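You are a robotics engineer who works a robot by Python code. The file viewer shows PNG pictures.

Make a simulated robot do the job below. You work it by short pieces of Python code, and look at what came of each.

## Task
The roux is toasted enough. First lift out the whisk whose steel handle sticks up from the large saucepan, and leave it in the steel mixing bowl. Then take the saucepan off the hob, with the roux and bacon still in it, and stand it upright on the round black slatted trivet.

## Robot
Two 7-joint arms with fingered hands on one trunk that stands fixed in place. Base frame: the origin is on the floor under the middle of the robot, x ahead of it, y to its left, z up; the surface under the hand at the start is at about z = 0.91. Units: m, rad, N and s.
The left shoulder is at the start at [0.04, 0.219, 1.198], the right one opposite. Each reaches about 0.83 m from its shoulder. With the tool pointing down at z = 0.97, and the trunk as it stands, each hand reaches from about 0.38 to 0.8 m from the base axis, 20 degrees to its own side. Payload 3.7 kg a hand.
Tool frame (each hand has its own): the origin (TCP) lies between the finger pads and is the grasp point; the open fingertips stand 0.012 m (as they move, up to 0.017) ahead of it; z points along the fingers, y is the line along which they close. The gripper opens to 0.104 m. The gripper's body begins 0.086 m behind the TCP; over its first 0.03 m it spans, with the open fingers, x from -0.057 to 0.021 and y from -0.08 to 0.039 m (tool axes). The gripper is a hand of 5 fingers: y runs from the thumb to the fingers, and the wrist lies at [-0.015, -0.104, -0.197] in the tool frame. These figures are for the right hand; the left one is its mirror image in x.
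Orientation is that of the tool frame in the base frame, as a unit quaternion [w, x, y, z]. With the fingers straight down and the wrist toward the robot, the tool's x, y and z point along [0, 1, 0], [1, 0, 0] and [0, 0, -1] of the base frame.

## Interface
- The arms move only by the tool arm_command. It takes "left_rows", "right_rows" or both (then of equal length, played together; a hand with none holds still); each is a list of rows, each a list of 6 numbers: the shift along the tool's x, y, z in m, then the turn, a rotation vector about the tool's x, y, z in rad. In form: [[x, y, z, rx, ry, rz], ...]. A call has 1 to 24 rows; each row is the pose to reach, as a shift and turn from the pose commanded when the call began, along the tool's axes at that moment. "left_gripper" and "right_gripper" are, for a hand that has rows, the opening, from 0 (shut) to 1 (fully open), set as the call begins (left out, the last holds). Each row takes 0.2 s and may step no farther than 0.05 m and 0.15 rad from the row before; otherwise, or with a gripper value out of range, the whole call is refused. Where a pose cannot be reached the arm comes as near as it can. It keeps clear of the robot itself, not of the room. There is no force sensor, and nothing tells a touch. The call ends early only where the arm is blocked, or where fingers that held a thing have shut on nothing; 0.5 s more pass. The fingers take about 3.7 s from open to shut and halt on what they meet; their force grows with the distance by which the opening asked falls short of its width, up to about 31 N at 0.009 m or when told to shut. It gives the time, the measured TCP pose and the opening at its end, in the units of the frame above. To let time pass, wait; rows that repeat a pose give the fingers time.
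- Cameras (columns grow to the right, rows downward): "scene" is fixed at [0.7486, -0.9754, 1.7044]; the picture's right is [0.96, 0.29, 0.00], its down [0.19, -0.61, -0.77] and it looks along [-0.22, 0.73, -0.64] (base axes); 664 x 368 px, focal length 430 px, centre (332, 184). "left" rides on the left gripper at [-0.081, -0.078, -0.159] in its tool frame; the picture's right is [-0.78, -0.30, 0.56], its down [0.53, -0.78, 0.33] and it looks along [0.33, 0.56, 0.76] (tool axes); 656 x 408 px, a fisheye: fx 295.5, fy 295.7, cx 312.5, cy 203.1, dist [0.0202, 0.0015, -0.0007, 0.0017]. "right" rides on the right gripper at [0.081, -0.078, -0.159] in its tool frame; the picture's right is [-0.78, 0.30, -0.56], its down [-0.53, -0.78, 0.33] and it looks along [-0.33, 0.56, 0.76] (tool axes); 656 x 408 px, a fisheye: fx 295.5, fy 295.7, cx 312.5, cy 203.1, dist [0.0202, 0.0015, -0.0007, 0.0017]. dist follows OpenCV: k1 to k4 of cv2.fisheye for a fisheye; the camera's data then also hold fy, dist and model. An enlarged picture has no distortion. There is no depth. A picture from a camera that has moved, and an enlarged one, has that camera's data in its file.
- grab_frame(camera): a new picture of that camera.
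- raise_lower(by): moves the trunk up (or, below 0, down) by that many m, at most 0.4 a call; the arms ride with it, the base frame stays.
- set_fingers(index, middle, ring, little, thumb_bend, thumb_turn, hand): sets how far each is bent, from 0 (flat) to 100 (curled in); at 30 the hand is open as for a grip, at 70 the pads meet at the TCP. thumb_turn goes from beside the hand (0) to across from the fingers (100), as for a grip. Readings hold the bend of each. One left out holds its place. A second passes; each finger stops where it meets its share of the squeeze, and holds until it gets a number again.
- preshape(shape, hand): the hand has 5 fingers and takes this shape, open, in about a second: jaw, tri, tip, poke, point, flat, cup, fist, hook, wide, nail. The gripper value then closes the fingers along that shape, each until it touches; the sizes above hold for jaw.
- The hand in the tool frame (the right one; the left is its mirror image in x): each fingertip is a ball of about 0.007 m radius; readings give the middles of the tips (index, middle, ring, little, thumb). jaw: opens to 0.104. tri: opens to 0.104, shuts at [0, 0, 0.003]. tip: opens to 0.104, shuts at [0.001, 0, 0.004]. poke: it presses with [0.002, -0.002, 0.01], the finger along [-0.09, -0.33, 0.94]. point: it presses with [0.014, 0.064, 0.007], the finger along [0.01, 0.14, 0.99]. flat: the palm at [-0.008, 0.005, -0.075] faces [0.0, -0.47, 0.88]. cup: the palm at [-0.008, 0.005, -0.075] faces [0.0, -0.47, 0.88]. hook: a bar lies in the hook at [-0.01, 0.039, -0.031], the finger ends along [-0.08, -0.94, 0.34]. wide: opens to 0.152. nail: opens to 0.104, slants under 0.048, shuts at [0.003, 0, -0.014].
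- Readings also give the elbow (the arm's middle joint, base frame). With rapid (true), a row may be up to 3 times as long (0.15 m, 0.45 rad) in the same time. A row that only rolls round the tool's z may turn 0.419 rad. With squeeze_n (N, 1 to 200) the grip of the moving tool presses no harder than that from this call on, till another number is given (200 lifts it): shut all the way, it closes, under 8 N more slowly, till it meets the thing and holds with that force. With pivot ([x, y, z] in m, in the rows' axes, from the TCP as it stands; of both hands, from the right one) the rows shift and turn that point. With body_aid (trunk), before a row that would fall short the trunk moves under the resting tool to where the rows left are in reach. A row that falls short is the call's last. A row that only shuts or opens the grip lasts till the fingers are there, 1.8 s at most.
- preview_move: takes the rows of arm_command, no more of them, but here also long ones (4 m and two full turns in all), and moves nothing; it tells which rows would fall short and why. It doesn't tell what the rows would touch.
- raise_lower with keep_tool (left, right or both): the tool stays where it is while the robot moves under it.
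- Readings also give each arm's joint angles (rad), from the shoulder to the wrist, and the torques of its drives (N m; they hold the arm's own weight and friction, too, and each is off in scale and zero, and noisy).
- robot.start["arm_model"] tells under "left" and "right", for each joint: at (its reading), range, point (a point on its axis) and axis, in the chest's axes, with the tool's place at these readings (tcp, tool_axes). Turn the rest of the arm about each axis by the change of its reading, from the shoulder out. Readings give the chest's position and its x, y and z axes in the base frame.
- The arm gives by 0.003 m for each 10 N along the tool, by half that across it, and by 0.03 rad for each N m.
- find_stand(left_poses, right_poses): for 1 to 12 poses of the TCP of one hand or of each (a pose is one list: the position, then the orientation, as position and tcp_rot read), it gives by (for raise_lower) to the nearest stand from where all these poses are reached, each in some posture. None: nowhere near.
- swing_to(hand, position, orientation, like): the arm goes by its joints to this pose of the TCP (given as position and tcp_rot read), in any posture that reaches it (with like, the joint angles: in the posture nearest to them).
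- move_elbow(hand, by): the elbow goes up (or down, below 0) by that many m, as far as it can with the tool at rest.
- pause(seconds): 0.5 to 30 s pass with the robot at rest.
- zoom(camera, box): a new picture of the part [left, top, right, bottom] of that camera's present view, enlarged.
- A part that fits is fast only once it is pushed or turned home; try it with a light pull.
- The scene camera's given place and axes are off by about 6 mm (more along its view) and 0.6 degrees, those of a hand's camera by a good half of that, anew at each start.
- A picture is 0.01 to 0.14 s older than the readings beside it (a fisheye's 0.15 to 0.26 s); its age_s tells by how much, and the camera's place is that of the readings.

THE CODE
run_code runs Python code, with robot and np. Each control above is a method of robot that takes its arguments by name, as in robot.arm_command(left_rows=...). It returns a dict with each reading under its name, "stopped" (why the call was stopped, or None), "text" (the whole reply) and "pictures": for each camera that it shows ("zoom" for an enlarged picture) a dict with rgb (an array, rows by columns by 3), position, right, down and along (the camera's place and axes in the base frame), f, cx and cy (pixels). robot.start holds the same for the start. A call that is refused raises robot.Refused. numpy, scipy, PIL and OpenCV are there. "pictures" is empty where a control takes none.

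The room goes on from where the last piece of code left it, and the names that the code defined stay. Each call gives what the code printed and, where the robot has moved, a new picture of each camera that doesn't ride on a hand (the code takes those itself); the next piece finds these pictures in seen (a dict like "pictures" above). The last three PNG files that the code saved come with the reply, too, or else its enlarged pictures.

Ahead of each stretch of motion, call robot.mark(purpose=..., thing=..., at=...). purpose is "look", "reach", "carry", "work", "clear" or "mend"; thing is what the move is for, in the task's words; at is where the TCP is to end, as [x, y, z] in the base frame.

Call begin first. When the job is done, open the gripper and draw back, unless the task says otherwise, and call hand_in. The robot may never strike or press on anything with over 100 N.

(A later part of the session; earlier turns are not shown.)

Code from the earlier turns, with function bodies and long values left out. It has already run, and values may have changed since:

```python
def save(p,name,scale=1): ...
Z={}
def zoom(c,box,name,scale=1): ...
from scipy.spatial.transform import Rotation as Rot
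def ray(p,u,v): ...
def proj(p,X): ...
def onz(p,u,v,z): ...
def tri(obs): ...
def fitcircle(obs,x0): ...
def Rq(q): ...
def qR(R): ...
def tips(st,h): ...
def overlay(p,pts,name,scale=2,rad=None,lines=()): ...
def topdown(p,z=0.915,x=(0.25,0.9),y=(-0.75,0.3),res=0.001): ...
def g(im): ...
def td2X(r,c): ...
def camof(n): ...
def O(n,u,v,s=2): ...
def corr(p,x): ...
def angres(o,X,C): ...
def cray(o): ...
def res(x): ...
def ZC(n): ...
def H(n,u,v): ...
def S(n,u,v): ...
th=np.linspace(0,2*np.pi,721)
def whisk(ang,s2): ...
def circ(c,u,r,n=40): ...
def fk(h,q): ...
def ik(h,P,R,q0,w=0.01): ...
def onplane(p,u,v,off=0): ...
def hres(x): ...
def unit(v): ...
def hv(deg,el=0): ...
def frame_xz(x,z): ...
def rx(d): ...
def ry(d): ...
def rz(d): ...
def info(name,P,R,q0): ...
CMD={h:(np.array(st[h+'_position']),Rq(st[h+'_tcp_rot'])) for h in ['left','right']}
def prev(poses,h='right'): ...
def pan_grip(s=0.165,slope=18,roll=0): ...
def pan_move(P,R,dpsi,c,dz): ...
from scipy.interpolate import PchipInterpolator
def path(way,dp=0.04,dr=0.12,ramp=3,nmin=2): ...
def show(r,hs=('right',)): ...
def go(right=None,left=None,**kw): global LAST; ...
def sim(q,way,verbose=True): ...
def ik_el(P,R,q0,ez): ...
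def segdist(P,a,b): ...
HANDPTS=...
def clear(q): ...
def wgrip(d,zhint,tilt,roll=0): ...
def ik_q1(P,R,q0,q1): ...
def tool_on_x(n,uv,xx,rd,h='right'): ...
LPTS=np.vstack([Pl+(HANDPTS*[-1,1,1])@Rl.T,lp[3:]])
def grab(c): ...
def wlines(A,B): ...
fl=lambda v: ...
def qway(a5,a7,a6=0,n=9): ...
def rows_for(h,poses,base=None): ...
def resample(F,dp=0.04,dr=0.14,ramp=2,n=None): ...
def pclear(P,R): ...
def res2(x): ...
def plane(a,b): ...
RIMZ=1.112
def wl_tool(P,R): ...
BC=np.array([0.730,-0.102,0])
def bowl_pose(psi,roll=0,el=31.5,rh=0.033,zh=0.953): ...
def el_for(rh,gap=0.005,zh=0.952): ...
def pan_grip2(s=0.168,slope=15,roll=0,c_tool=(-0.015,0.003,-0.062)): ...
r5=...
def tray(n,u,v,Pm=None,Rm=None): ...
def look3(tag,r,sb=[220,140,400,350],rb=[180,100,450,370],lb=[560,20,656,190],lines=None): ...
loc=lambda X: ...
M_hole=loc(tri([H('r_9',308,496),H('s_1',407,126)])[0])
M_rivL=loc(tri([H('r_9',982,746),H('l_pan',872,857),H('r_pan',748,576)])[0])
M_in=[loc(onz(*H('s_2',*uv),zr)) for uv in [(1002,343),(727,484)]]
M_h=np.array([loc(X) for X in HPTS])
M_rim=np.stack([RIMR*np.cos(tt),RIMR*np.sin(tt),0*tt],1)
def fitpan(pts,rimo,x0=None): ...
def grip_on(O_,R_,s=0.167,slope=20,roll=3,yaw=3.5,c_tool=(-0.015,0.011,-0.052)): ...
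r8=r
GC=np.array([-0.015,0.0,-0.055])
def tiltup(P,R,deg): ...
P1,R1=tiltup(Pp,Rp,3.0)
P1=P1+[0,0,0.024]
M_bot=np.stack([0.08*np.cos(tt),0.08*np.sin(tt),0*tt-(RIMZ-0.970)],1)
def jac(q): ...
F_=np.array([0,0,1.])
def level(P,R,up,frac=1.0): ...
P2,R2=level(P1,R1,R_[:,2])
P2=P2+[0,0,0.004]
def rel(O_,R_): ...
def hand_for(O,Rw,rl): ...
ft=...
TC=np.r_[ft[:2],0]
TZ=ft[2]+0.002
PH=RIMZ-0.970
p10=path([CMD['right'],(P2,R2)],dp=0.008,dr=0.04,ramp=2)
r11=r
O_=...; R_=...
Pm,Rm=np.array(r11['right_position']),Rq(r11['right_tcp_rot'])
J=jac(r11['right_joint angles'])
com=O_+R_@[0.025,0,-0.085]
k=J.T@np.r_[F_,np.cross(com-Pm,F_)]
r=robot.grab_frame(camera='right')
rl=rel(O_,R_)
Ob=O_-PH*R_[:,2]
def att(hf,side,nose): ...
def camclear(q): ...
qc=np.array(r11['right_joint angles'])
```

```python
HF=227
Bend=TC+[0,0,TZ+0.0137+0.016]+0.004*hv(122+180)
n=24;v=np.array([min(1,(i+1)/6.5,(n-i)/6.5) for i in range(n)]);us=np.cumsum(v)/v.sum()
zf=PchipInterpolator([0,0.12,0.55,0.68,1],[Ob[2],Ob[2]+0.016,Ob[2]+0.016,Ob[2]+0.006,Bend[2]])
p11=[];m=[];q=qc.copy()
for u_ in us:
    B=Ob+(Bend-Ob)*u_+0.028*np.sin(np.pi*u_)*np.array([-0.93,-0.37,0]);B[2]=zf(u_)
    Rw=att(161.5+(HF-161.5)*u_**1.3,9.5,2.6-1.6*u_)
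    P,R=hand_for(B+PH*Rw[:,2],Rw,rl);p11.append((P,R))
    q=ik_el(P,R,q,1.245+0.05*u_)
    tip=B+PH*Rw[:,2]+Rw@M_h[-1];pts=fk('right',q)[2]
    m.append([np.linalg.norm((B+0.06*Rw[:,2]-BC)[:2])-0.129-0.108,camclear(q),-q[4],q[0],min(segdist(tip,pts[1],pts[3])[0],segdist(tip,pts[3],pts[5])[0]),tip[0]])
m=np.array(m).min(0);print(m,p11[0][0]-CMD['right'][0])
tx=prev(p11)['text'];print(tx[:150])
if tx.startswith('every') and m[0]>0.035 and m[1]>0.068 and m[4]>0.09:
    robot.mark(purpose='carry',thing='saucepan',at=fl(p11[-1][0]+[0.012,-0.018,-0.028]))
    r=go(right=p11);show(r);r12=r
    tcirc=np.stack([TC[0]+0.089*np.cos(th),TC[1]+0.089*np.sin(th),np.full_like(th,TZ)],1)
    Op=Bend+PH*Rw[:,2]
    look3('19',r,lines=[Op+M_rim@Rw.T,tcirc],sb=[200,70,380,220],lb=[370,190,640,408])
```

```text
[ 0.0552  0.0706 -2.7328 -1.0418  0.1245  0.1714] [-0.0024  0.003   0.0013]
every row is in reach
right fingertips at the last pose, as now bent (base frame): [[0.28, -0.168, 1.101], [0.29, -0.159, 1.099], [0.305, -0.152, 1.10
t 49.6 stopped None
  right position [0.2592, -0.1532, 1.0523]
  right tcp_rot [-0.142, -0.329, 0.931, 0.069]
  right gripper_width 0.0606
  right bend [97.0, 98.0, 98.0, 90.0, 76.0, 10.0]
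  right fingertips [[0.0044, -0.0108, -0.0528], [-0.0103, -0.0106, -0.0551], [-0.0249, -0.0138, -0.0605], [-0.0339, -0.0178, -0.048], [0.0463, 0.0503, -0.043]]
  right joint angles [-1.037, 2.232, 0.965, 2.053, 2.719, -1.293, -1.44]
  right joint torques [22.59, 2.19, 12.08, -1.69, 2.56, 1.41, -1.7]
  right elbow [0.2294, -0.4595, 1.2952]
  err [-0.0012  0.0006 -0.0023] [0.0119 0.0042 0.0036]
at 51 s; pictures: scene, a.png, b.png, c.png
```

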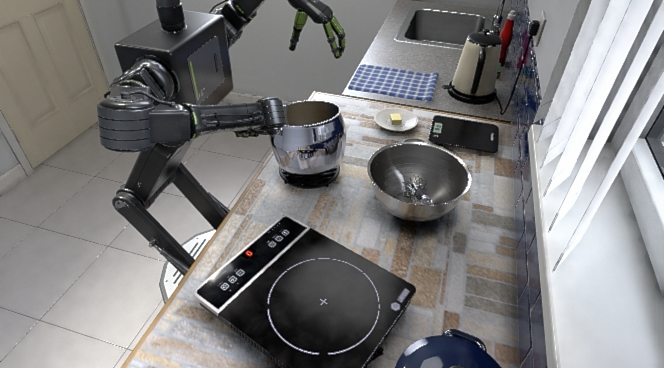

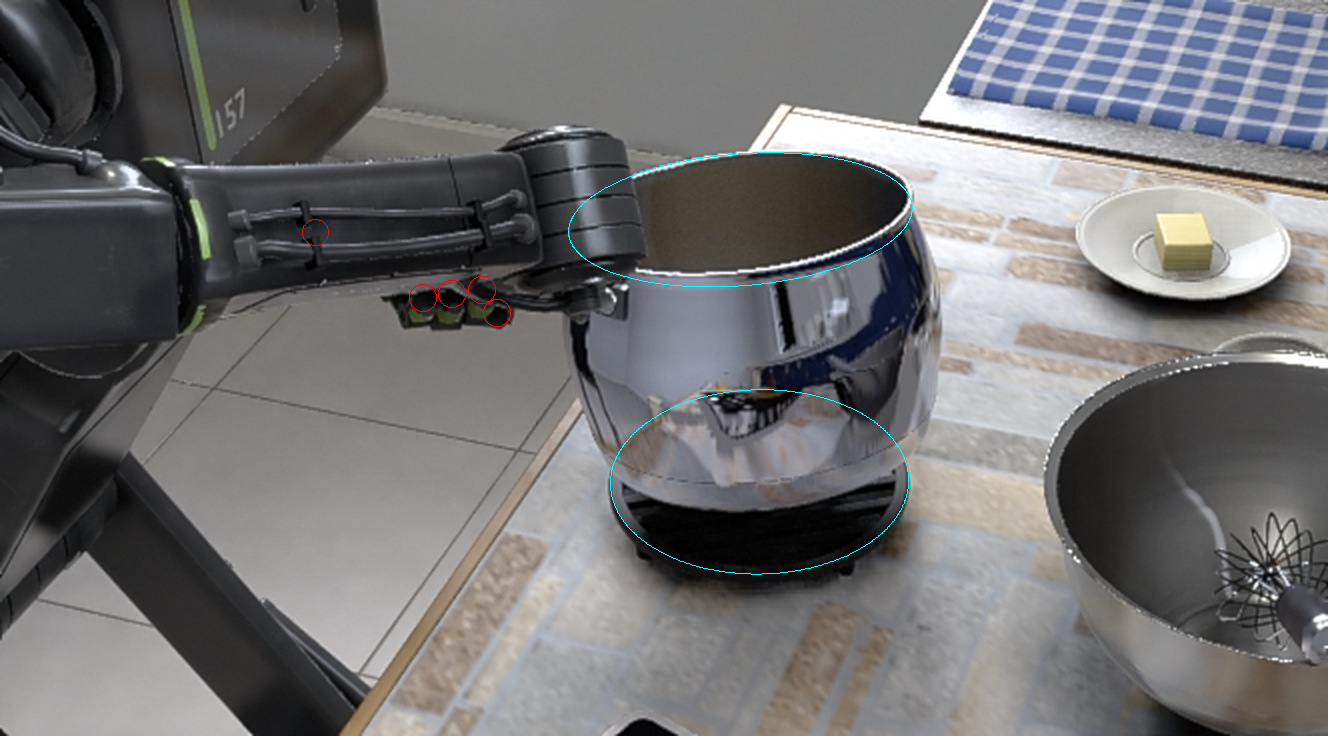

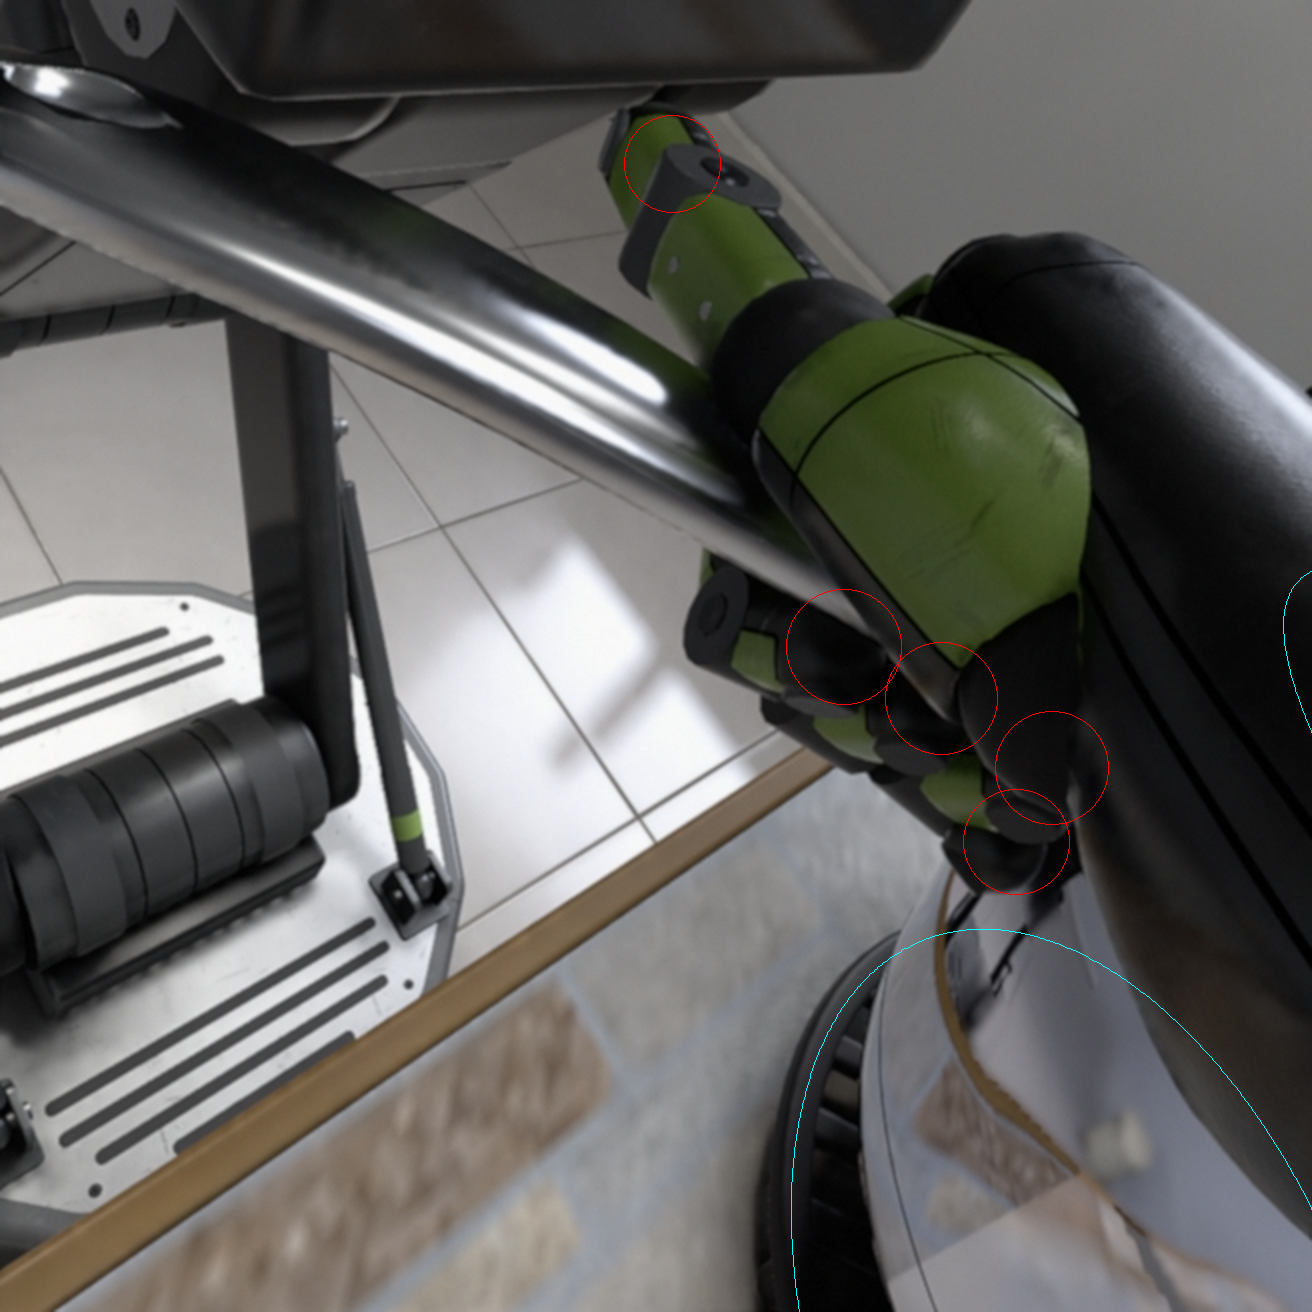

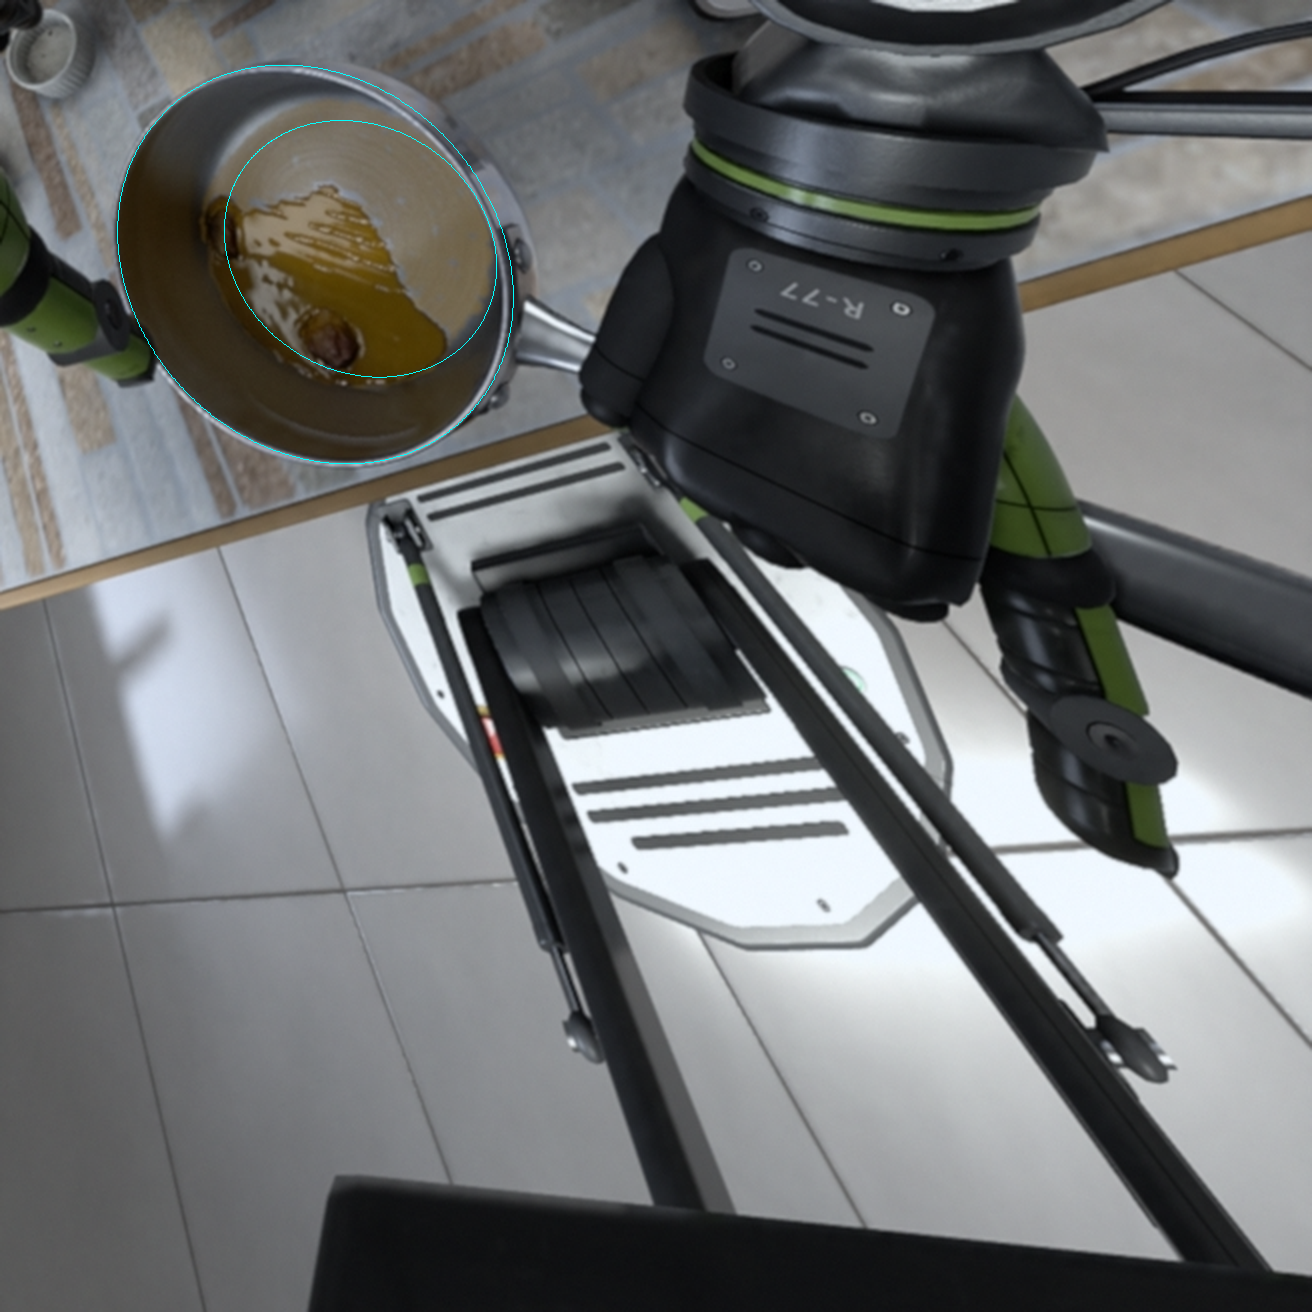

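```python
M_rivR=M_rivL*[1,-1,1]
O_,R_=fitpan([(M_hole,H('r_19',92,96)),(M_rivR,H('l_19',517,247)),(M_rivL,H('l_19',494,400)),(M_rivR,H('s_19',609,299))],
 [H('s_19',*a) for a in [(780,152),(912,200),(700,274),(850,250),(660,170),(780,268)]]+[H('l_19',*a) for a in [(118,230),(280,68),(505,290),(345,464),(170,385),(440,135),(160,115),(470,415)]],(Op,Rw))
Pm,Rm=np.array(r12['right_position']),Rq(r12['right_tcp_rot'])
Ob=O_-PH*R_[:,2];print('bottom',Ob,'trivet',TC,TZ,'lowest',(O_+M_bot@R_.T)[:,2].min())
print(((O_+M_h@R_.T-Pm)@Rm)[[3,7,11]],Rot.from_matrix(Rm.T@R_@rx(180)).as_euler('xyz',degrees=True))
Z['s_20']=robot.zoom(camera='scene',box=[260,95,360,195])['pictures']['zoom']
overlay(ZC('s_20'),[],'a.png',2,lines=[O_+M_rim@R_.T,O_+M_bot@R_.T,tcirc])
```

```text
rim centre [ 0.403  -0.0278  1.0981] up [-0.1464  0.1481  0.9781] heading -132.4 handle-up tilt 0.6 side tilt 12.0 maxres 0.0025068515179060852
bottom [ 0.4238 -0.0488  0.9592] trivet [ 0.4178 -0.0449  0.    ] 0.9268751324589599 lowest 0.9425772610903268
[[-0.0514 -0.0041 -0.0527]
 [-0.0079 -0.0043 -0.0597]
 [ 0.0343 -0.007  -0.0614]] [26.8475 -9.9634 -9.8606]
at 53 s; pictures: a.png
```

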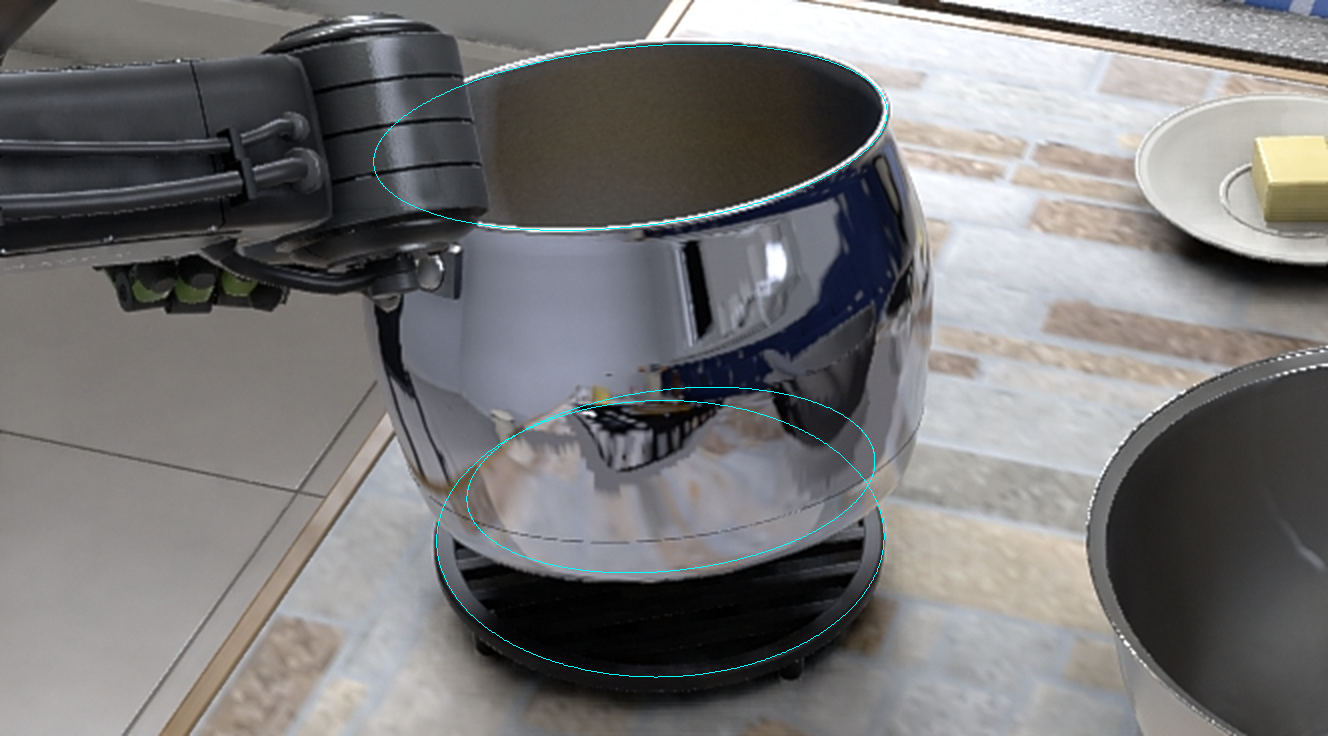

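```python
Pc_,Rc_=CMD['right']
up=R_[:,2];low=unit(np.r_[up[:2],0]);ax=unit(np.cross(up,[0,0,1]));ang=np.arccos(up[2])
bot=O_+(M_bot*[1.02,1.02,1])@R_.T;cp=bot[bot[:,2].argmin()]
sh=np.r_[(TC-0.003*low-Ob)[:2],TZ-cp[2]];print(sh)
gc=Pc_+Rc_@np.array([-0.015,-0.004,-0.058])
def piv(f,extra=0):
    g2=cp+sh+Rot.from_rotvec(ax*ang*f).as_matrix()@(gc-cp)+0.003*f*low-[0,0,extra]
    Rh=Rot.from_rotvec(ax*np.radians(3)*f).as_matrix()
    return g2+Rh@(Pc_-gc),Rh@Rc_
p12=[(Pc_+sh*f,Rc_) for f in [0.15,0.4,0.65,0.85,1.0]]+[piv(f,0.002*min(1,3*f)) for f in [0.1,0.25,0.42,0.6,0.77,0.91,1.0]]
print(p12[-1][0]-Pc_);tx=prev(p12)['text'];print(tx[:150],camclear(ik_el(*p12[-1],np.array(r12['right_joint angles']),1.285)))
if tx.startswith('every'):
    robot.mark(purpose='carry',thing='saucepan',at=fl(p12[-1][0]))
    r=go(right=p12);show(r);r13=r
    Op=TC+[0,0,TZ+PH]
    look3('21',r,lines=[Op+M_rim,tcirc],sb=[250,95,360,200],lb=[370,190,560,380])
```

```text
[-0.0038  0.0018 -0.0154]
[ 0.0152 -0.0175 -0.0322]
every row is in reach
right fingertips at the last pose, as now bent (base frame): [[0.297, -0.187, 1.068], [0.308, -0.178, 1.067], [0.322, -0.171, 1. 0.06873895280825527
t 55.8 stopped None
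  right position [0.2754, -0.1711, 1.022]
  right tcp_rot [-0.146, -0.333, 0.926, 0.103]
  right gripper_width 0.0601
  right bend [97.0, 98.0, 98.0, 90.0, 76.0, 10.0]
  right fingertips [[0.005, -0.0112, -0.0521], [-0.0101, -0.0116, -0.0544], [-0.0249, -0.0144, -0.0607], [-0.0339, -0.0178, -0.048], [0.0463, 0.0503, -0.043]]
  right joint angles [-1.124, 2.22, 0.895, 1.957, 2.717, -1.314, -1.613]
  right joint torques [23.17, 1.85, 10.84, -0.95, 1.84, 1.13, -1.31]
  right elbow [0.2318, -0.46, 1.2804]
  err [-0.0002  0.0002 -0.0004] [-0.0025 -0.0149 -0.0066]
at 56 s; pictures: scene, a.png, b.png, c.png
```

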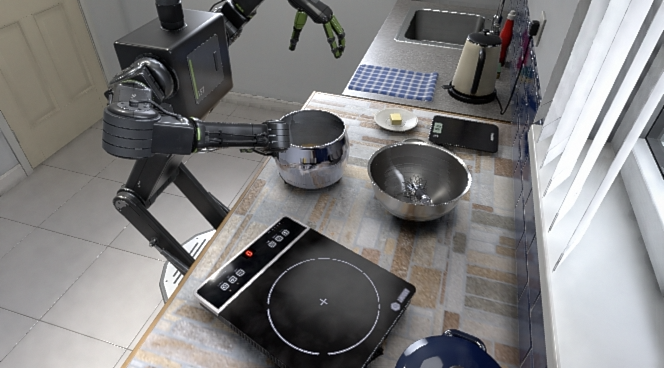

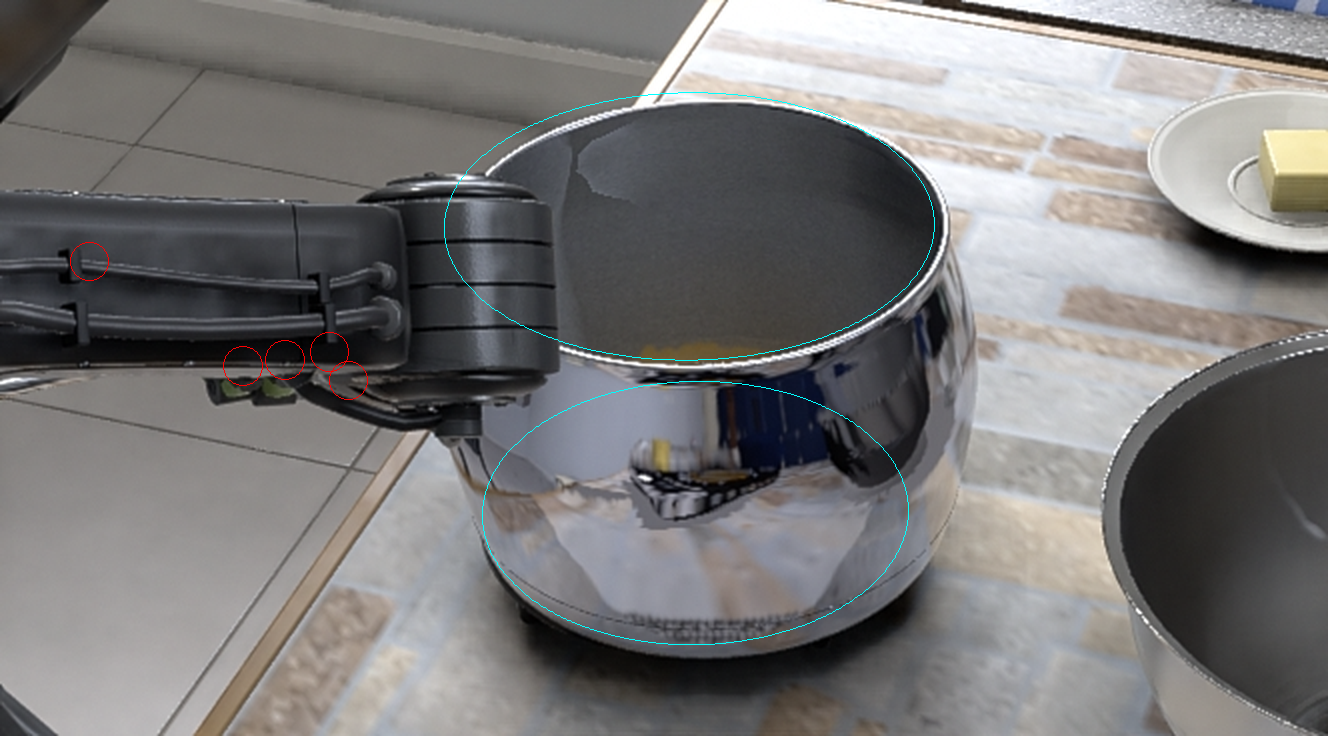

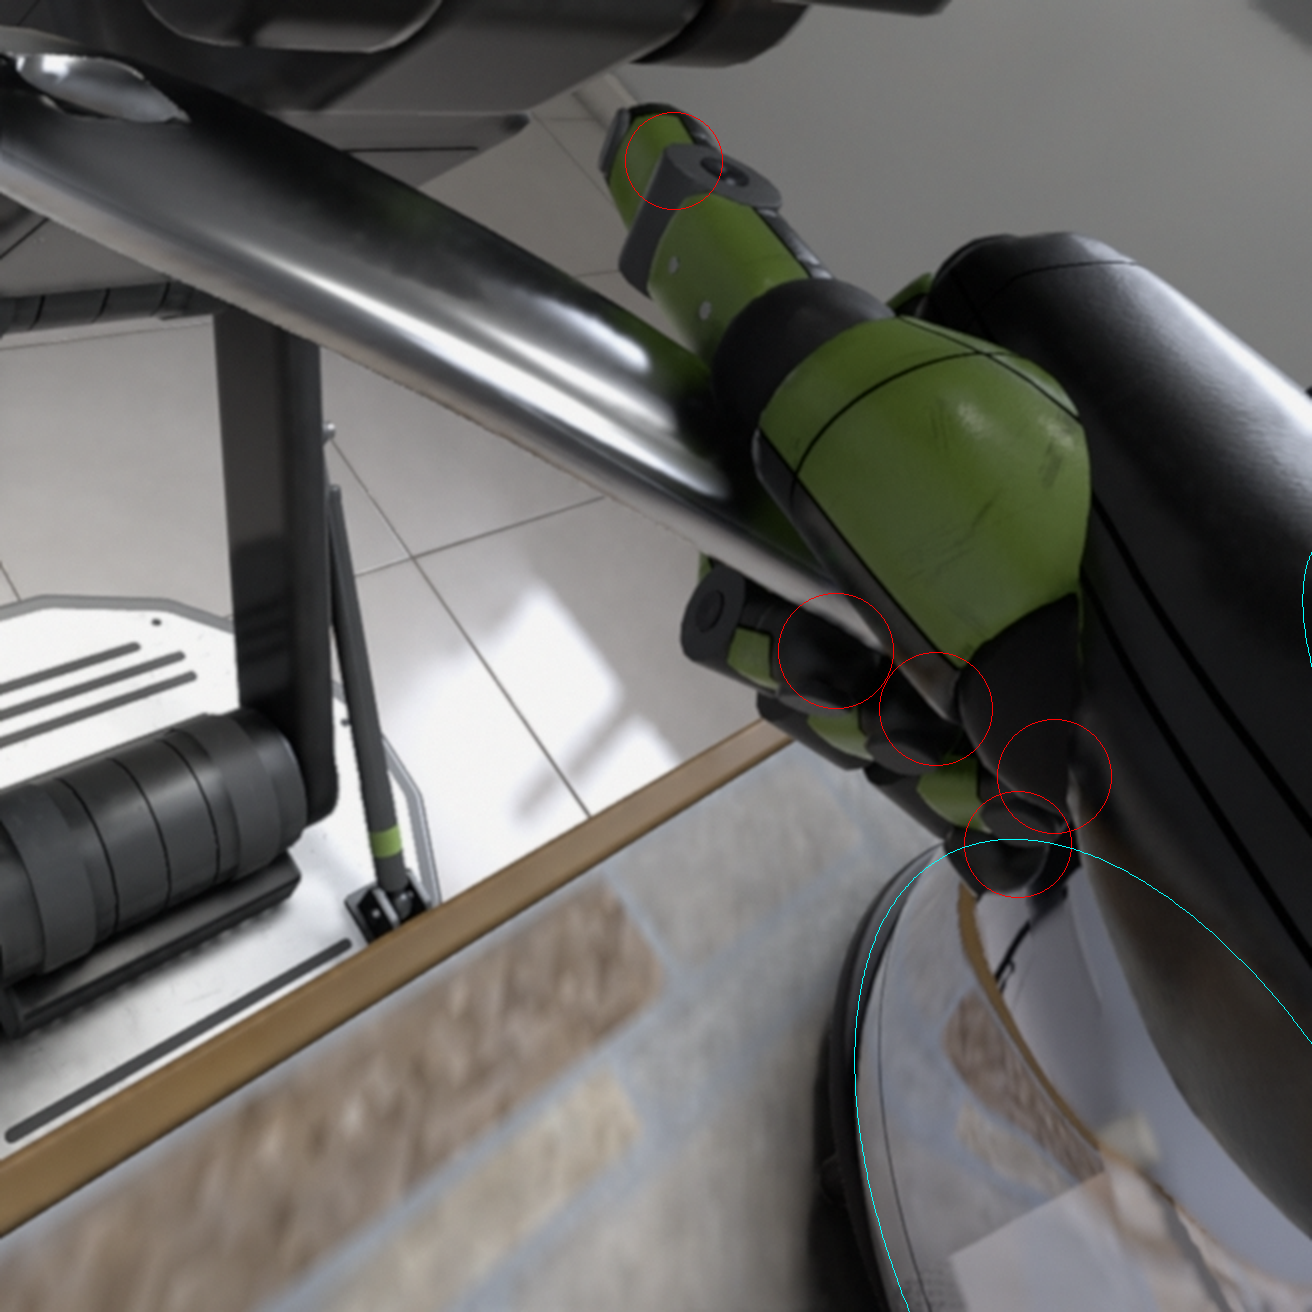

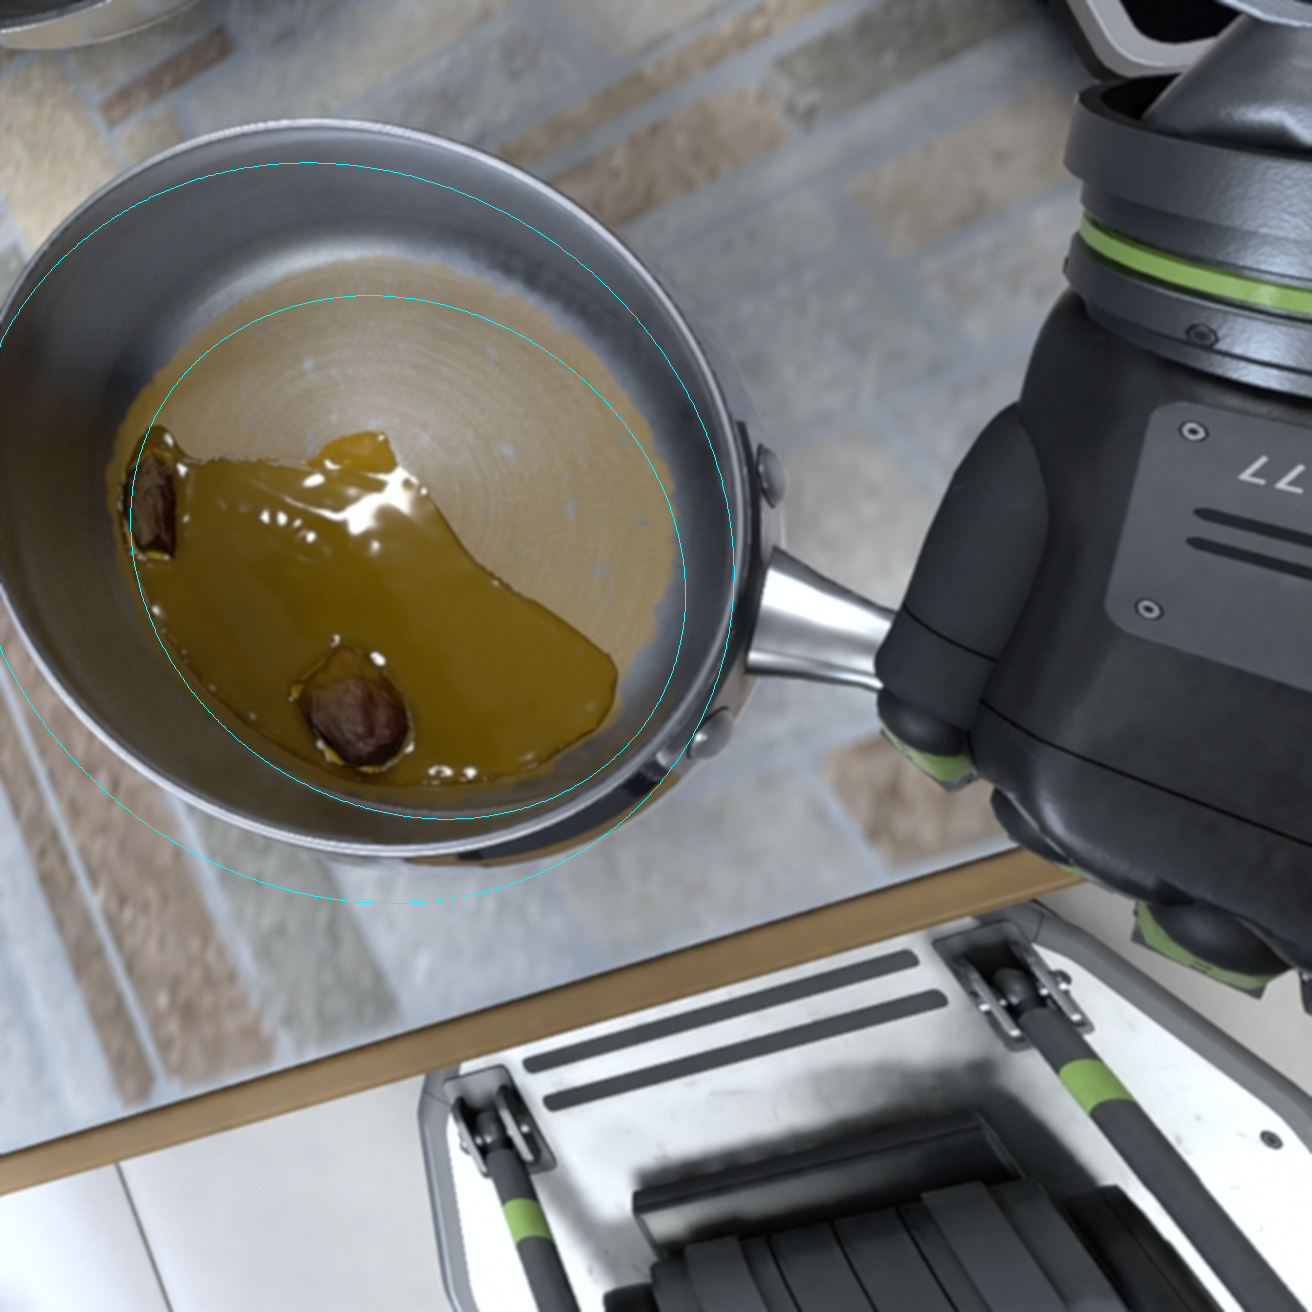

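```python
O_,R_=fitpan([(M_hole,H('r_21',100,88)),(M_rivR,H('l_21',768,476)),(M_rivL,H('l_21',712,734))],
 [H('s_21',*a) for a in [(720,101),(948,230),(700,366),(850,338),(520,152),(580,352),(880,141)]]+[H('l_21',*a) for a in [(310,123),(741,520),(400,849),(100,730),(90,205),(600,232),(620,778)]],(O_,R_))
Pm,Rm=np.array(r13['right_position']),Rq(r13['right_tcp_rot'])
Ob=O_-PH*R_[:,2];zz=(O_+M_bot@R_.T)[:,2];print('bottom',Ob,'trivet',TC,TZ,'low/high',zz.min(),zz.max())
print(((O_+M_h@R_.T-Pm)@Rm)[[3,7,11]],Rot.from_matrix(Rm.T@R_@rx(180)).as_euler('xyz',degrees=True))
print('feet before',onz(*H('s_15',703,245),0.91),onz(*H('s_15',1011,268),0.91),'now',onz(*H('s_21',528,616),0.91))
```

```text
rim centre [ 0.4253 -0.0529  1.071 ] up [-0.031   0.0045  0.9995] heading -135.1 handle-up tilt -1.1 side tilt 1.4 maxres 0.001711527887408023
bottom [ 0.4297 -0.0536  0.9291] trivet [ 0.4178 -0.0449  0.    ] 0.9268751324589599 low/high 0.9265943824478495 0.9316050601138405
[[-0.0516 -0.0035 -0.0518]
 [-0.0081 -0.0036 -0.0587]
 [ 0.0341 -0.0055 -0.0602]] [ 19.5615 -11.0593  -7.2373]
feet before [ 0.3687 -0.1166  0.91  ] [ 0.4868 -0.0931  0.91  ] now [ 0.3689 -0.1147  0.91  ]
at 56 s; pictures: none, as the robot has not moved
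```

```python
Pc_,Rc_=CMD['right']
Pout=np.array([0.27,-0.23,1.23])
robot.mark(purpose='clear',thing='saucepan',at=fl(Pout))
r=robot.set_fingers(index=30,middle=30,ring=30,little=30,hand='right');LAST=r;show(r)
P3,R3=tiltup(Pc_,Rc_,-4.0);P3=P3+[0,0,0.006]+0.003*Rc_[:,1]
r=go(right=path([(Pc_,Rc_),(P3,R3)],dp=0.002,dr=0.018,ramp=1));show(r);r14=r
look3('22',r,lines=[O_+M_rim@R_.T,tcirc],sb=[230,95,360,200],lb=[370,190,600,408])
```

```text
t 57.6 stopped None
  right position [0.2747, -0.1712, 1.0245]
  right tcp_rot [-0.152, -0.33, 0.927, 0.097]
  right gripper_width 0.0518
  right bend [79.0, 76.0, 79.0, 71.0, 76.0, 12.0]
  right fingertips [[0.0063, 0.0038, -0.0203], [-0.0095, 0.0062, -0.0175], [-0.0259, -0.0014, -0.0224], [-0.0457, 0.0099, -0.02], [0.0465, 0.0514, -0.0438]]
  right joint angles [-1.115, 2.232, 0.895, 1.948, 2.723, -1.325, -1.595]
  right joint torques [14.46, 2.79, 4.93, -0.51, -0.28, 0.68, -0.37]
  right elbow [0.2292, -0.4607, 1.283]
  err [-0.0009  0.0001  0.0021] [ 0.0039 -0.0008  0.0026]
t 59.3 stopped None
  right position [0.2701, -0.1708, 1.0291]
  right tcp_rot [-0.183, -0.326, 0.923, 0.087]
  right gripper_width 0.0501
  right bend [55.0, 31.0, 38.0, 41.0, 77.0, 24.0]
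  right fingertips [[0.004, 0.0293, 0.0016], [-0.0106, 0.0578, 0.0036], [-0.0268, 0.0492, 0.0], [-0.0468, 0.0469, -0.0153], [0.0463, 0.051, -0.0428]]
  right joint angles [-1.11, 2.257, 0.888, 1.943, 2.744, -1.351, -1.55]
  right joint torques [16.7, 2.56, 6.39, -0.35, 1.14, -0.37, -0.01]
  right elbow [0.2362, -0.4547, 1.2902]
  err [-0.0013  0.0004 -0.0021] [ 0.     -0.0031 -0.0037]
at 59 s; pictures: scene, a.png, b.png, c.png
```

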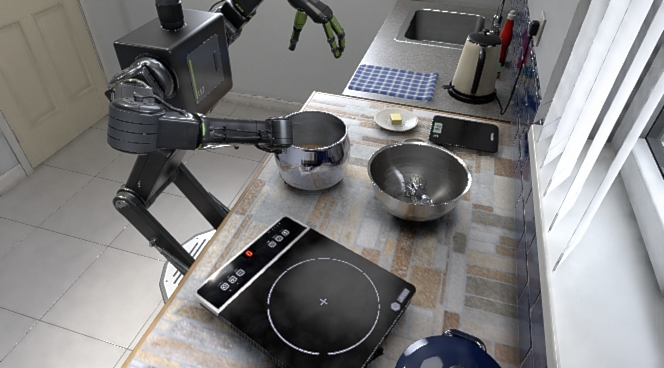

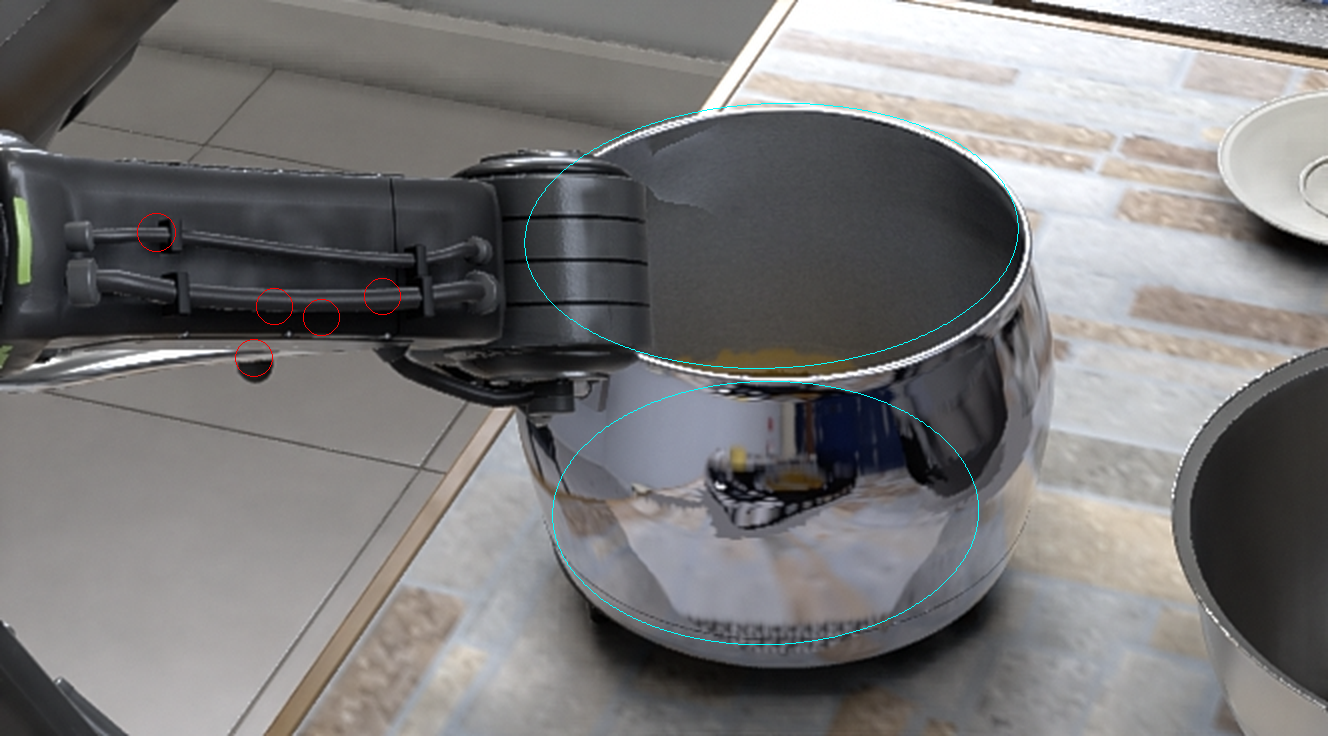

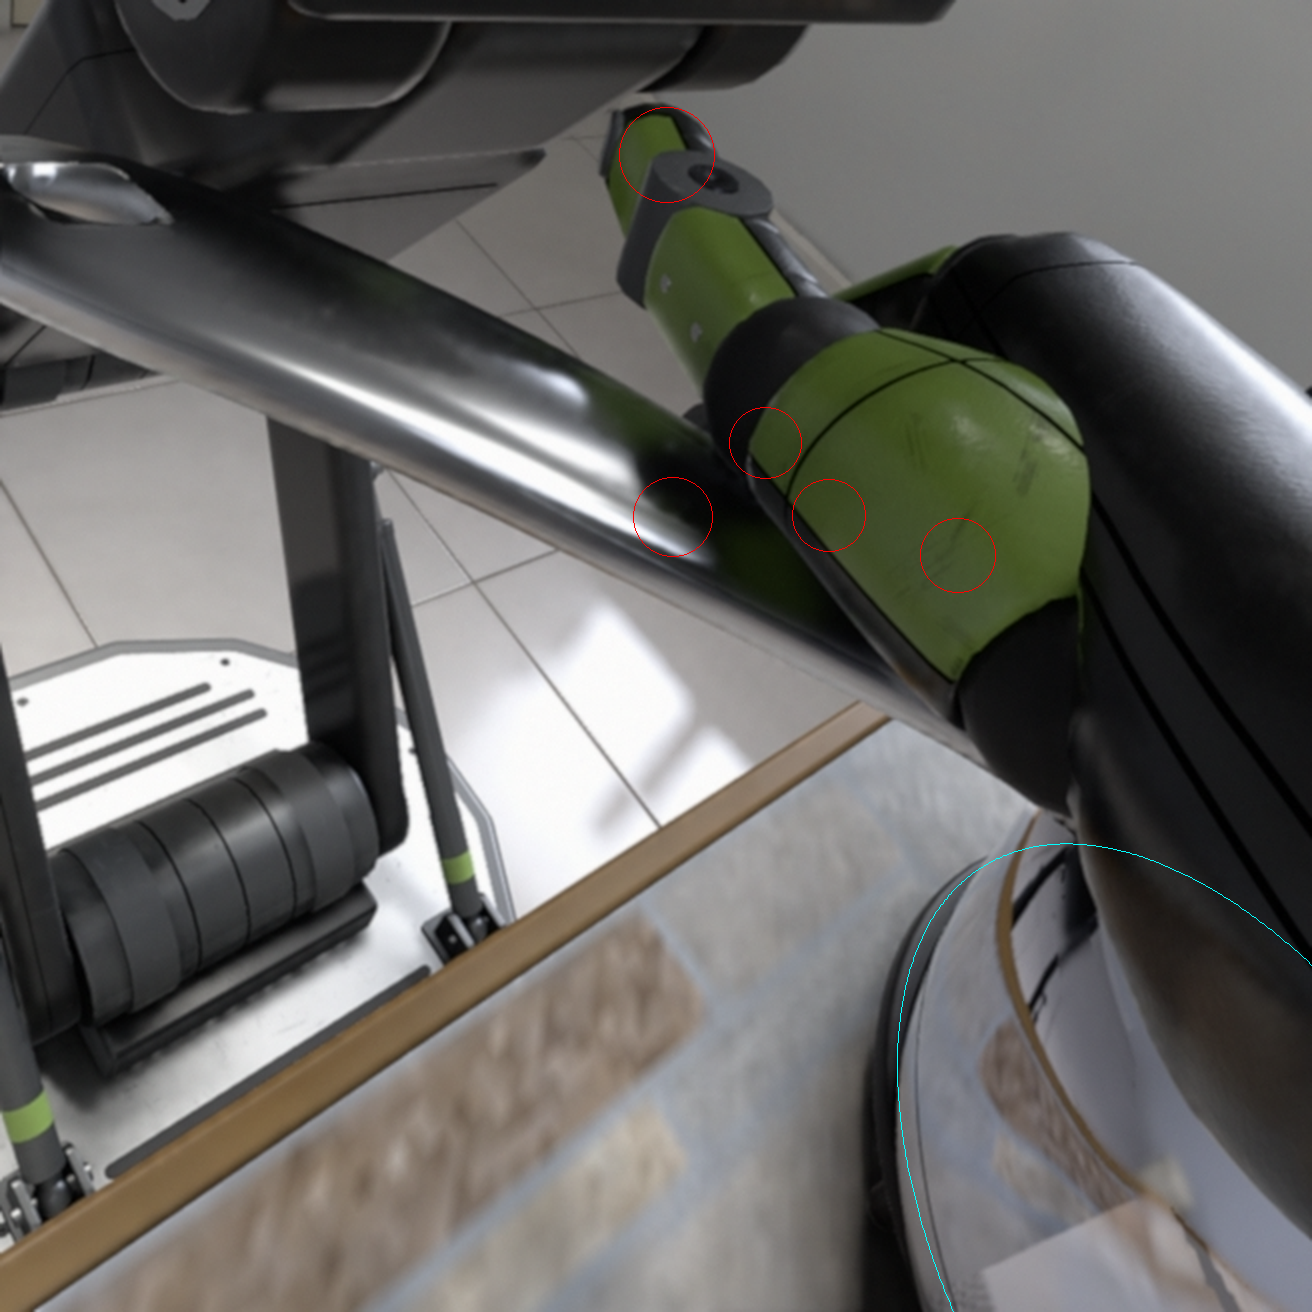

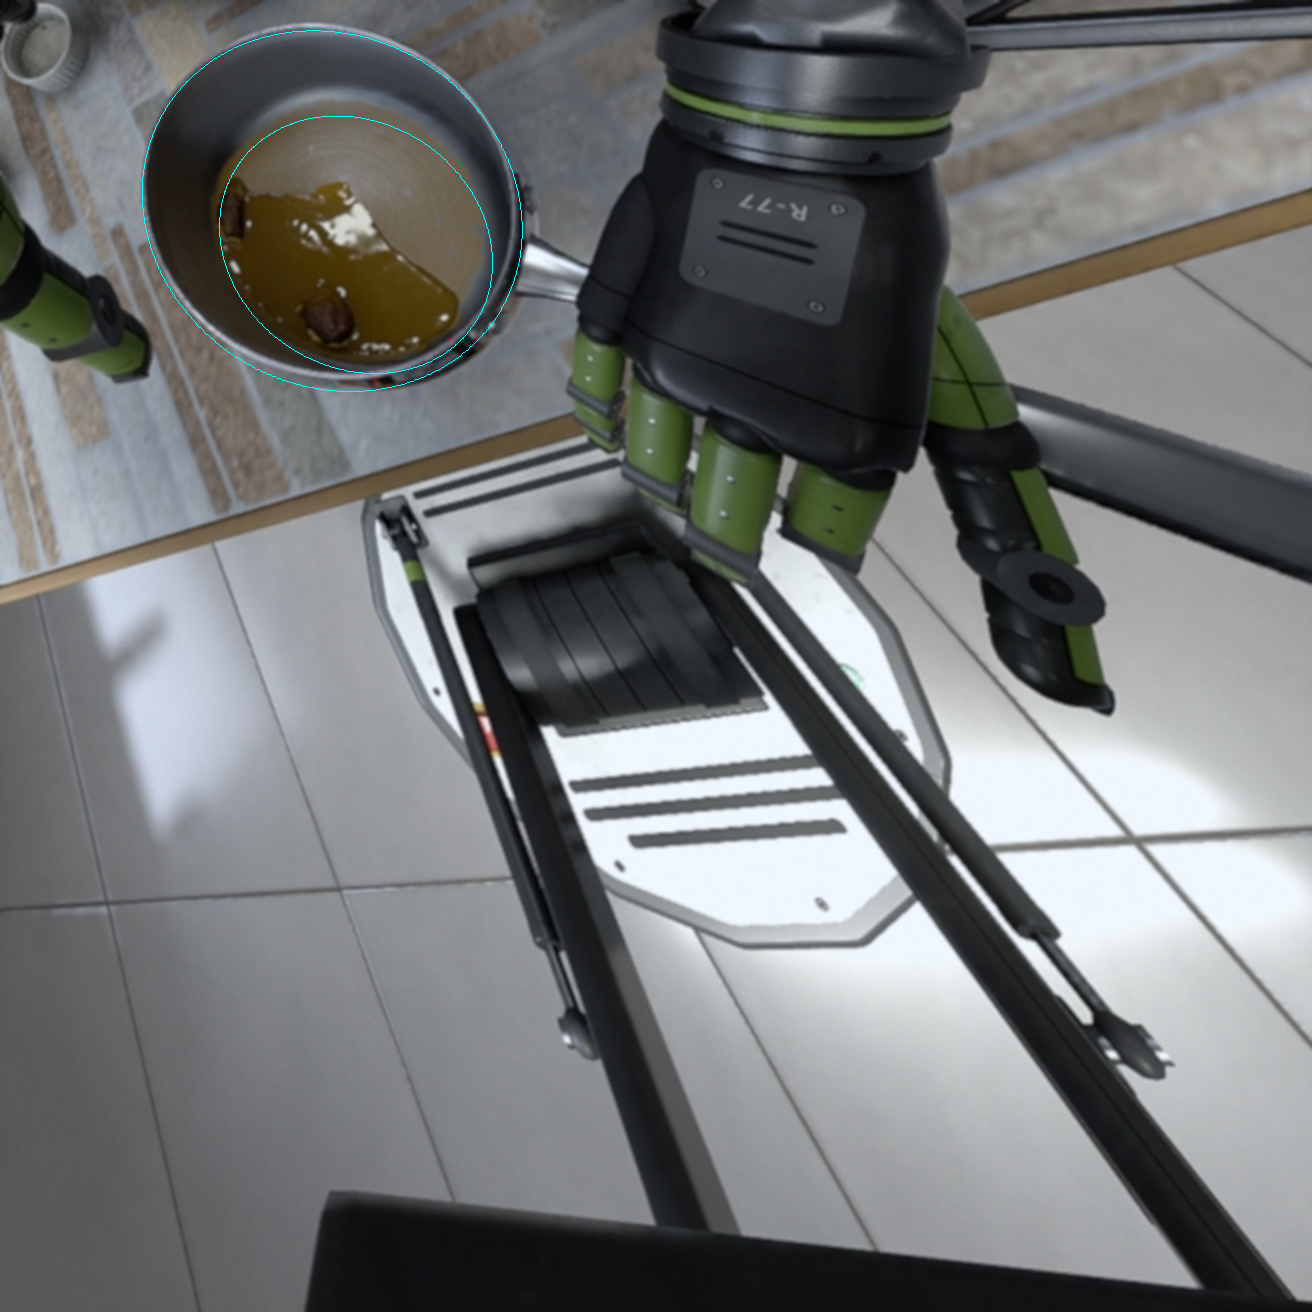

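```python
Pc_,Rc_=CMD['right']
Pout=np.array([0.33,-0.31,1.225]);Rout=rz(-50)@Rc_
p13=path([(Pc_,Rc_),(Pc_+[0,0,0.10],Rc_),(Pout,Rout)],dp=0.035,dr=0.12,ramp=2)
hp=np.array([0.430,-0.054,TZ+PH])+M_h@rz(225).T
HP=np.vstack([r14['right_fingertips'],HANDPTS[5:7]])
for P,R in p13:
    Hh=P+HP@R.T;print(np.round(P,3),round(np.linalg.norm(Hh[:,None]-hp[None],axis=2).min(),3),round(np.linalg.norm(Hh[:,None]-LPTS[None],axis=2).min(),3))
ok=min(np.linalg.norm((P+HP@R.T)[:,None]-hp[None],axis=2).min() for P,R in p13)>0.035
tx=prev(p13)['text'];print(tx[:120],ok)
if ok and tx.startswith('every'):
    robot.mark(purpose='clear',thing='saucepan',at=fl(Pout))
    r=go(right=p13);show(r);r15=r
    look3('23',r,lines=[tcirc],sb=[250,90,480,240],rb=[40,20,420,380],lb=[300,20,560,380])
```

```text
[ 0.271 -0.171  1.044] 0.065 0.249
[ 0.271 -0.171  1.07 ] 0.058 0.227
[ 0.271 -0.171  1.103] 0.065 0.2
[ 0.271 -0.171  1.136] 0.084 0.175
[ 0.276 -0.182  1.166] 0.102 0.157
[ 0.283 -0.199  1.187] 0.114 0.154
[ 0.291 -0.217  1.201] 0.123 0.162
[ 0.298 -0.235  1.21 ] 0.132 0.176
[ 0.306 -0.253  1.217] 0.14 0.194
[ 0.313 -0.271  1.221] 0.149 0.208
[ 0.321 -0.289  1.224] 0.159 0.22
[ 0.327 -0.303  1.225] 0.167 0.226
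[ 0.33  -0.31   1.225] 0.171 0.229
every row is in reach
right fingertips at the last pose, as now bent (base frame): [[0.33, -0.282, 1.231], [0.351, -0.25 True
t 62.3 stopped None
  right position [0.3295, -0.3084, 1.2226]
  right tcp_rot [-0.129, 0.095, 0.974, 0.159]
  right gripper_width 0.0472
  right bend [30.0, 30.0, 30.0, 31.0, 76.0, 20.0]
  right fingertips [[0.0066, 0.059, 0.003], [-0.0106, 0.0588, 0.0035], [-0.0267, 0.0603, 0.0004], [-0.0468, 0.0561, -0.0194], [0.0463, 0.051, -0.0428]]
  right joint angles [-0.782, 1.754, 1.215, 1.658, 2.686, -1.618, -0.759]
  right joint torques [12.02, 6.9, 6.68, -0.7, 1.09, 0.89, -0.04]
  right elbow [0.099, -0.5283, 1.2503]
  err [-0.0005  0.0016 -0.0024] [-0.0057 -0.0027 -0.0037]
at 62 s; pictures: scene, a.png, b.png, c.png
```

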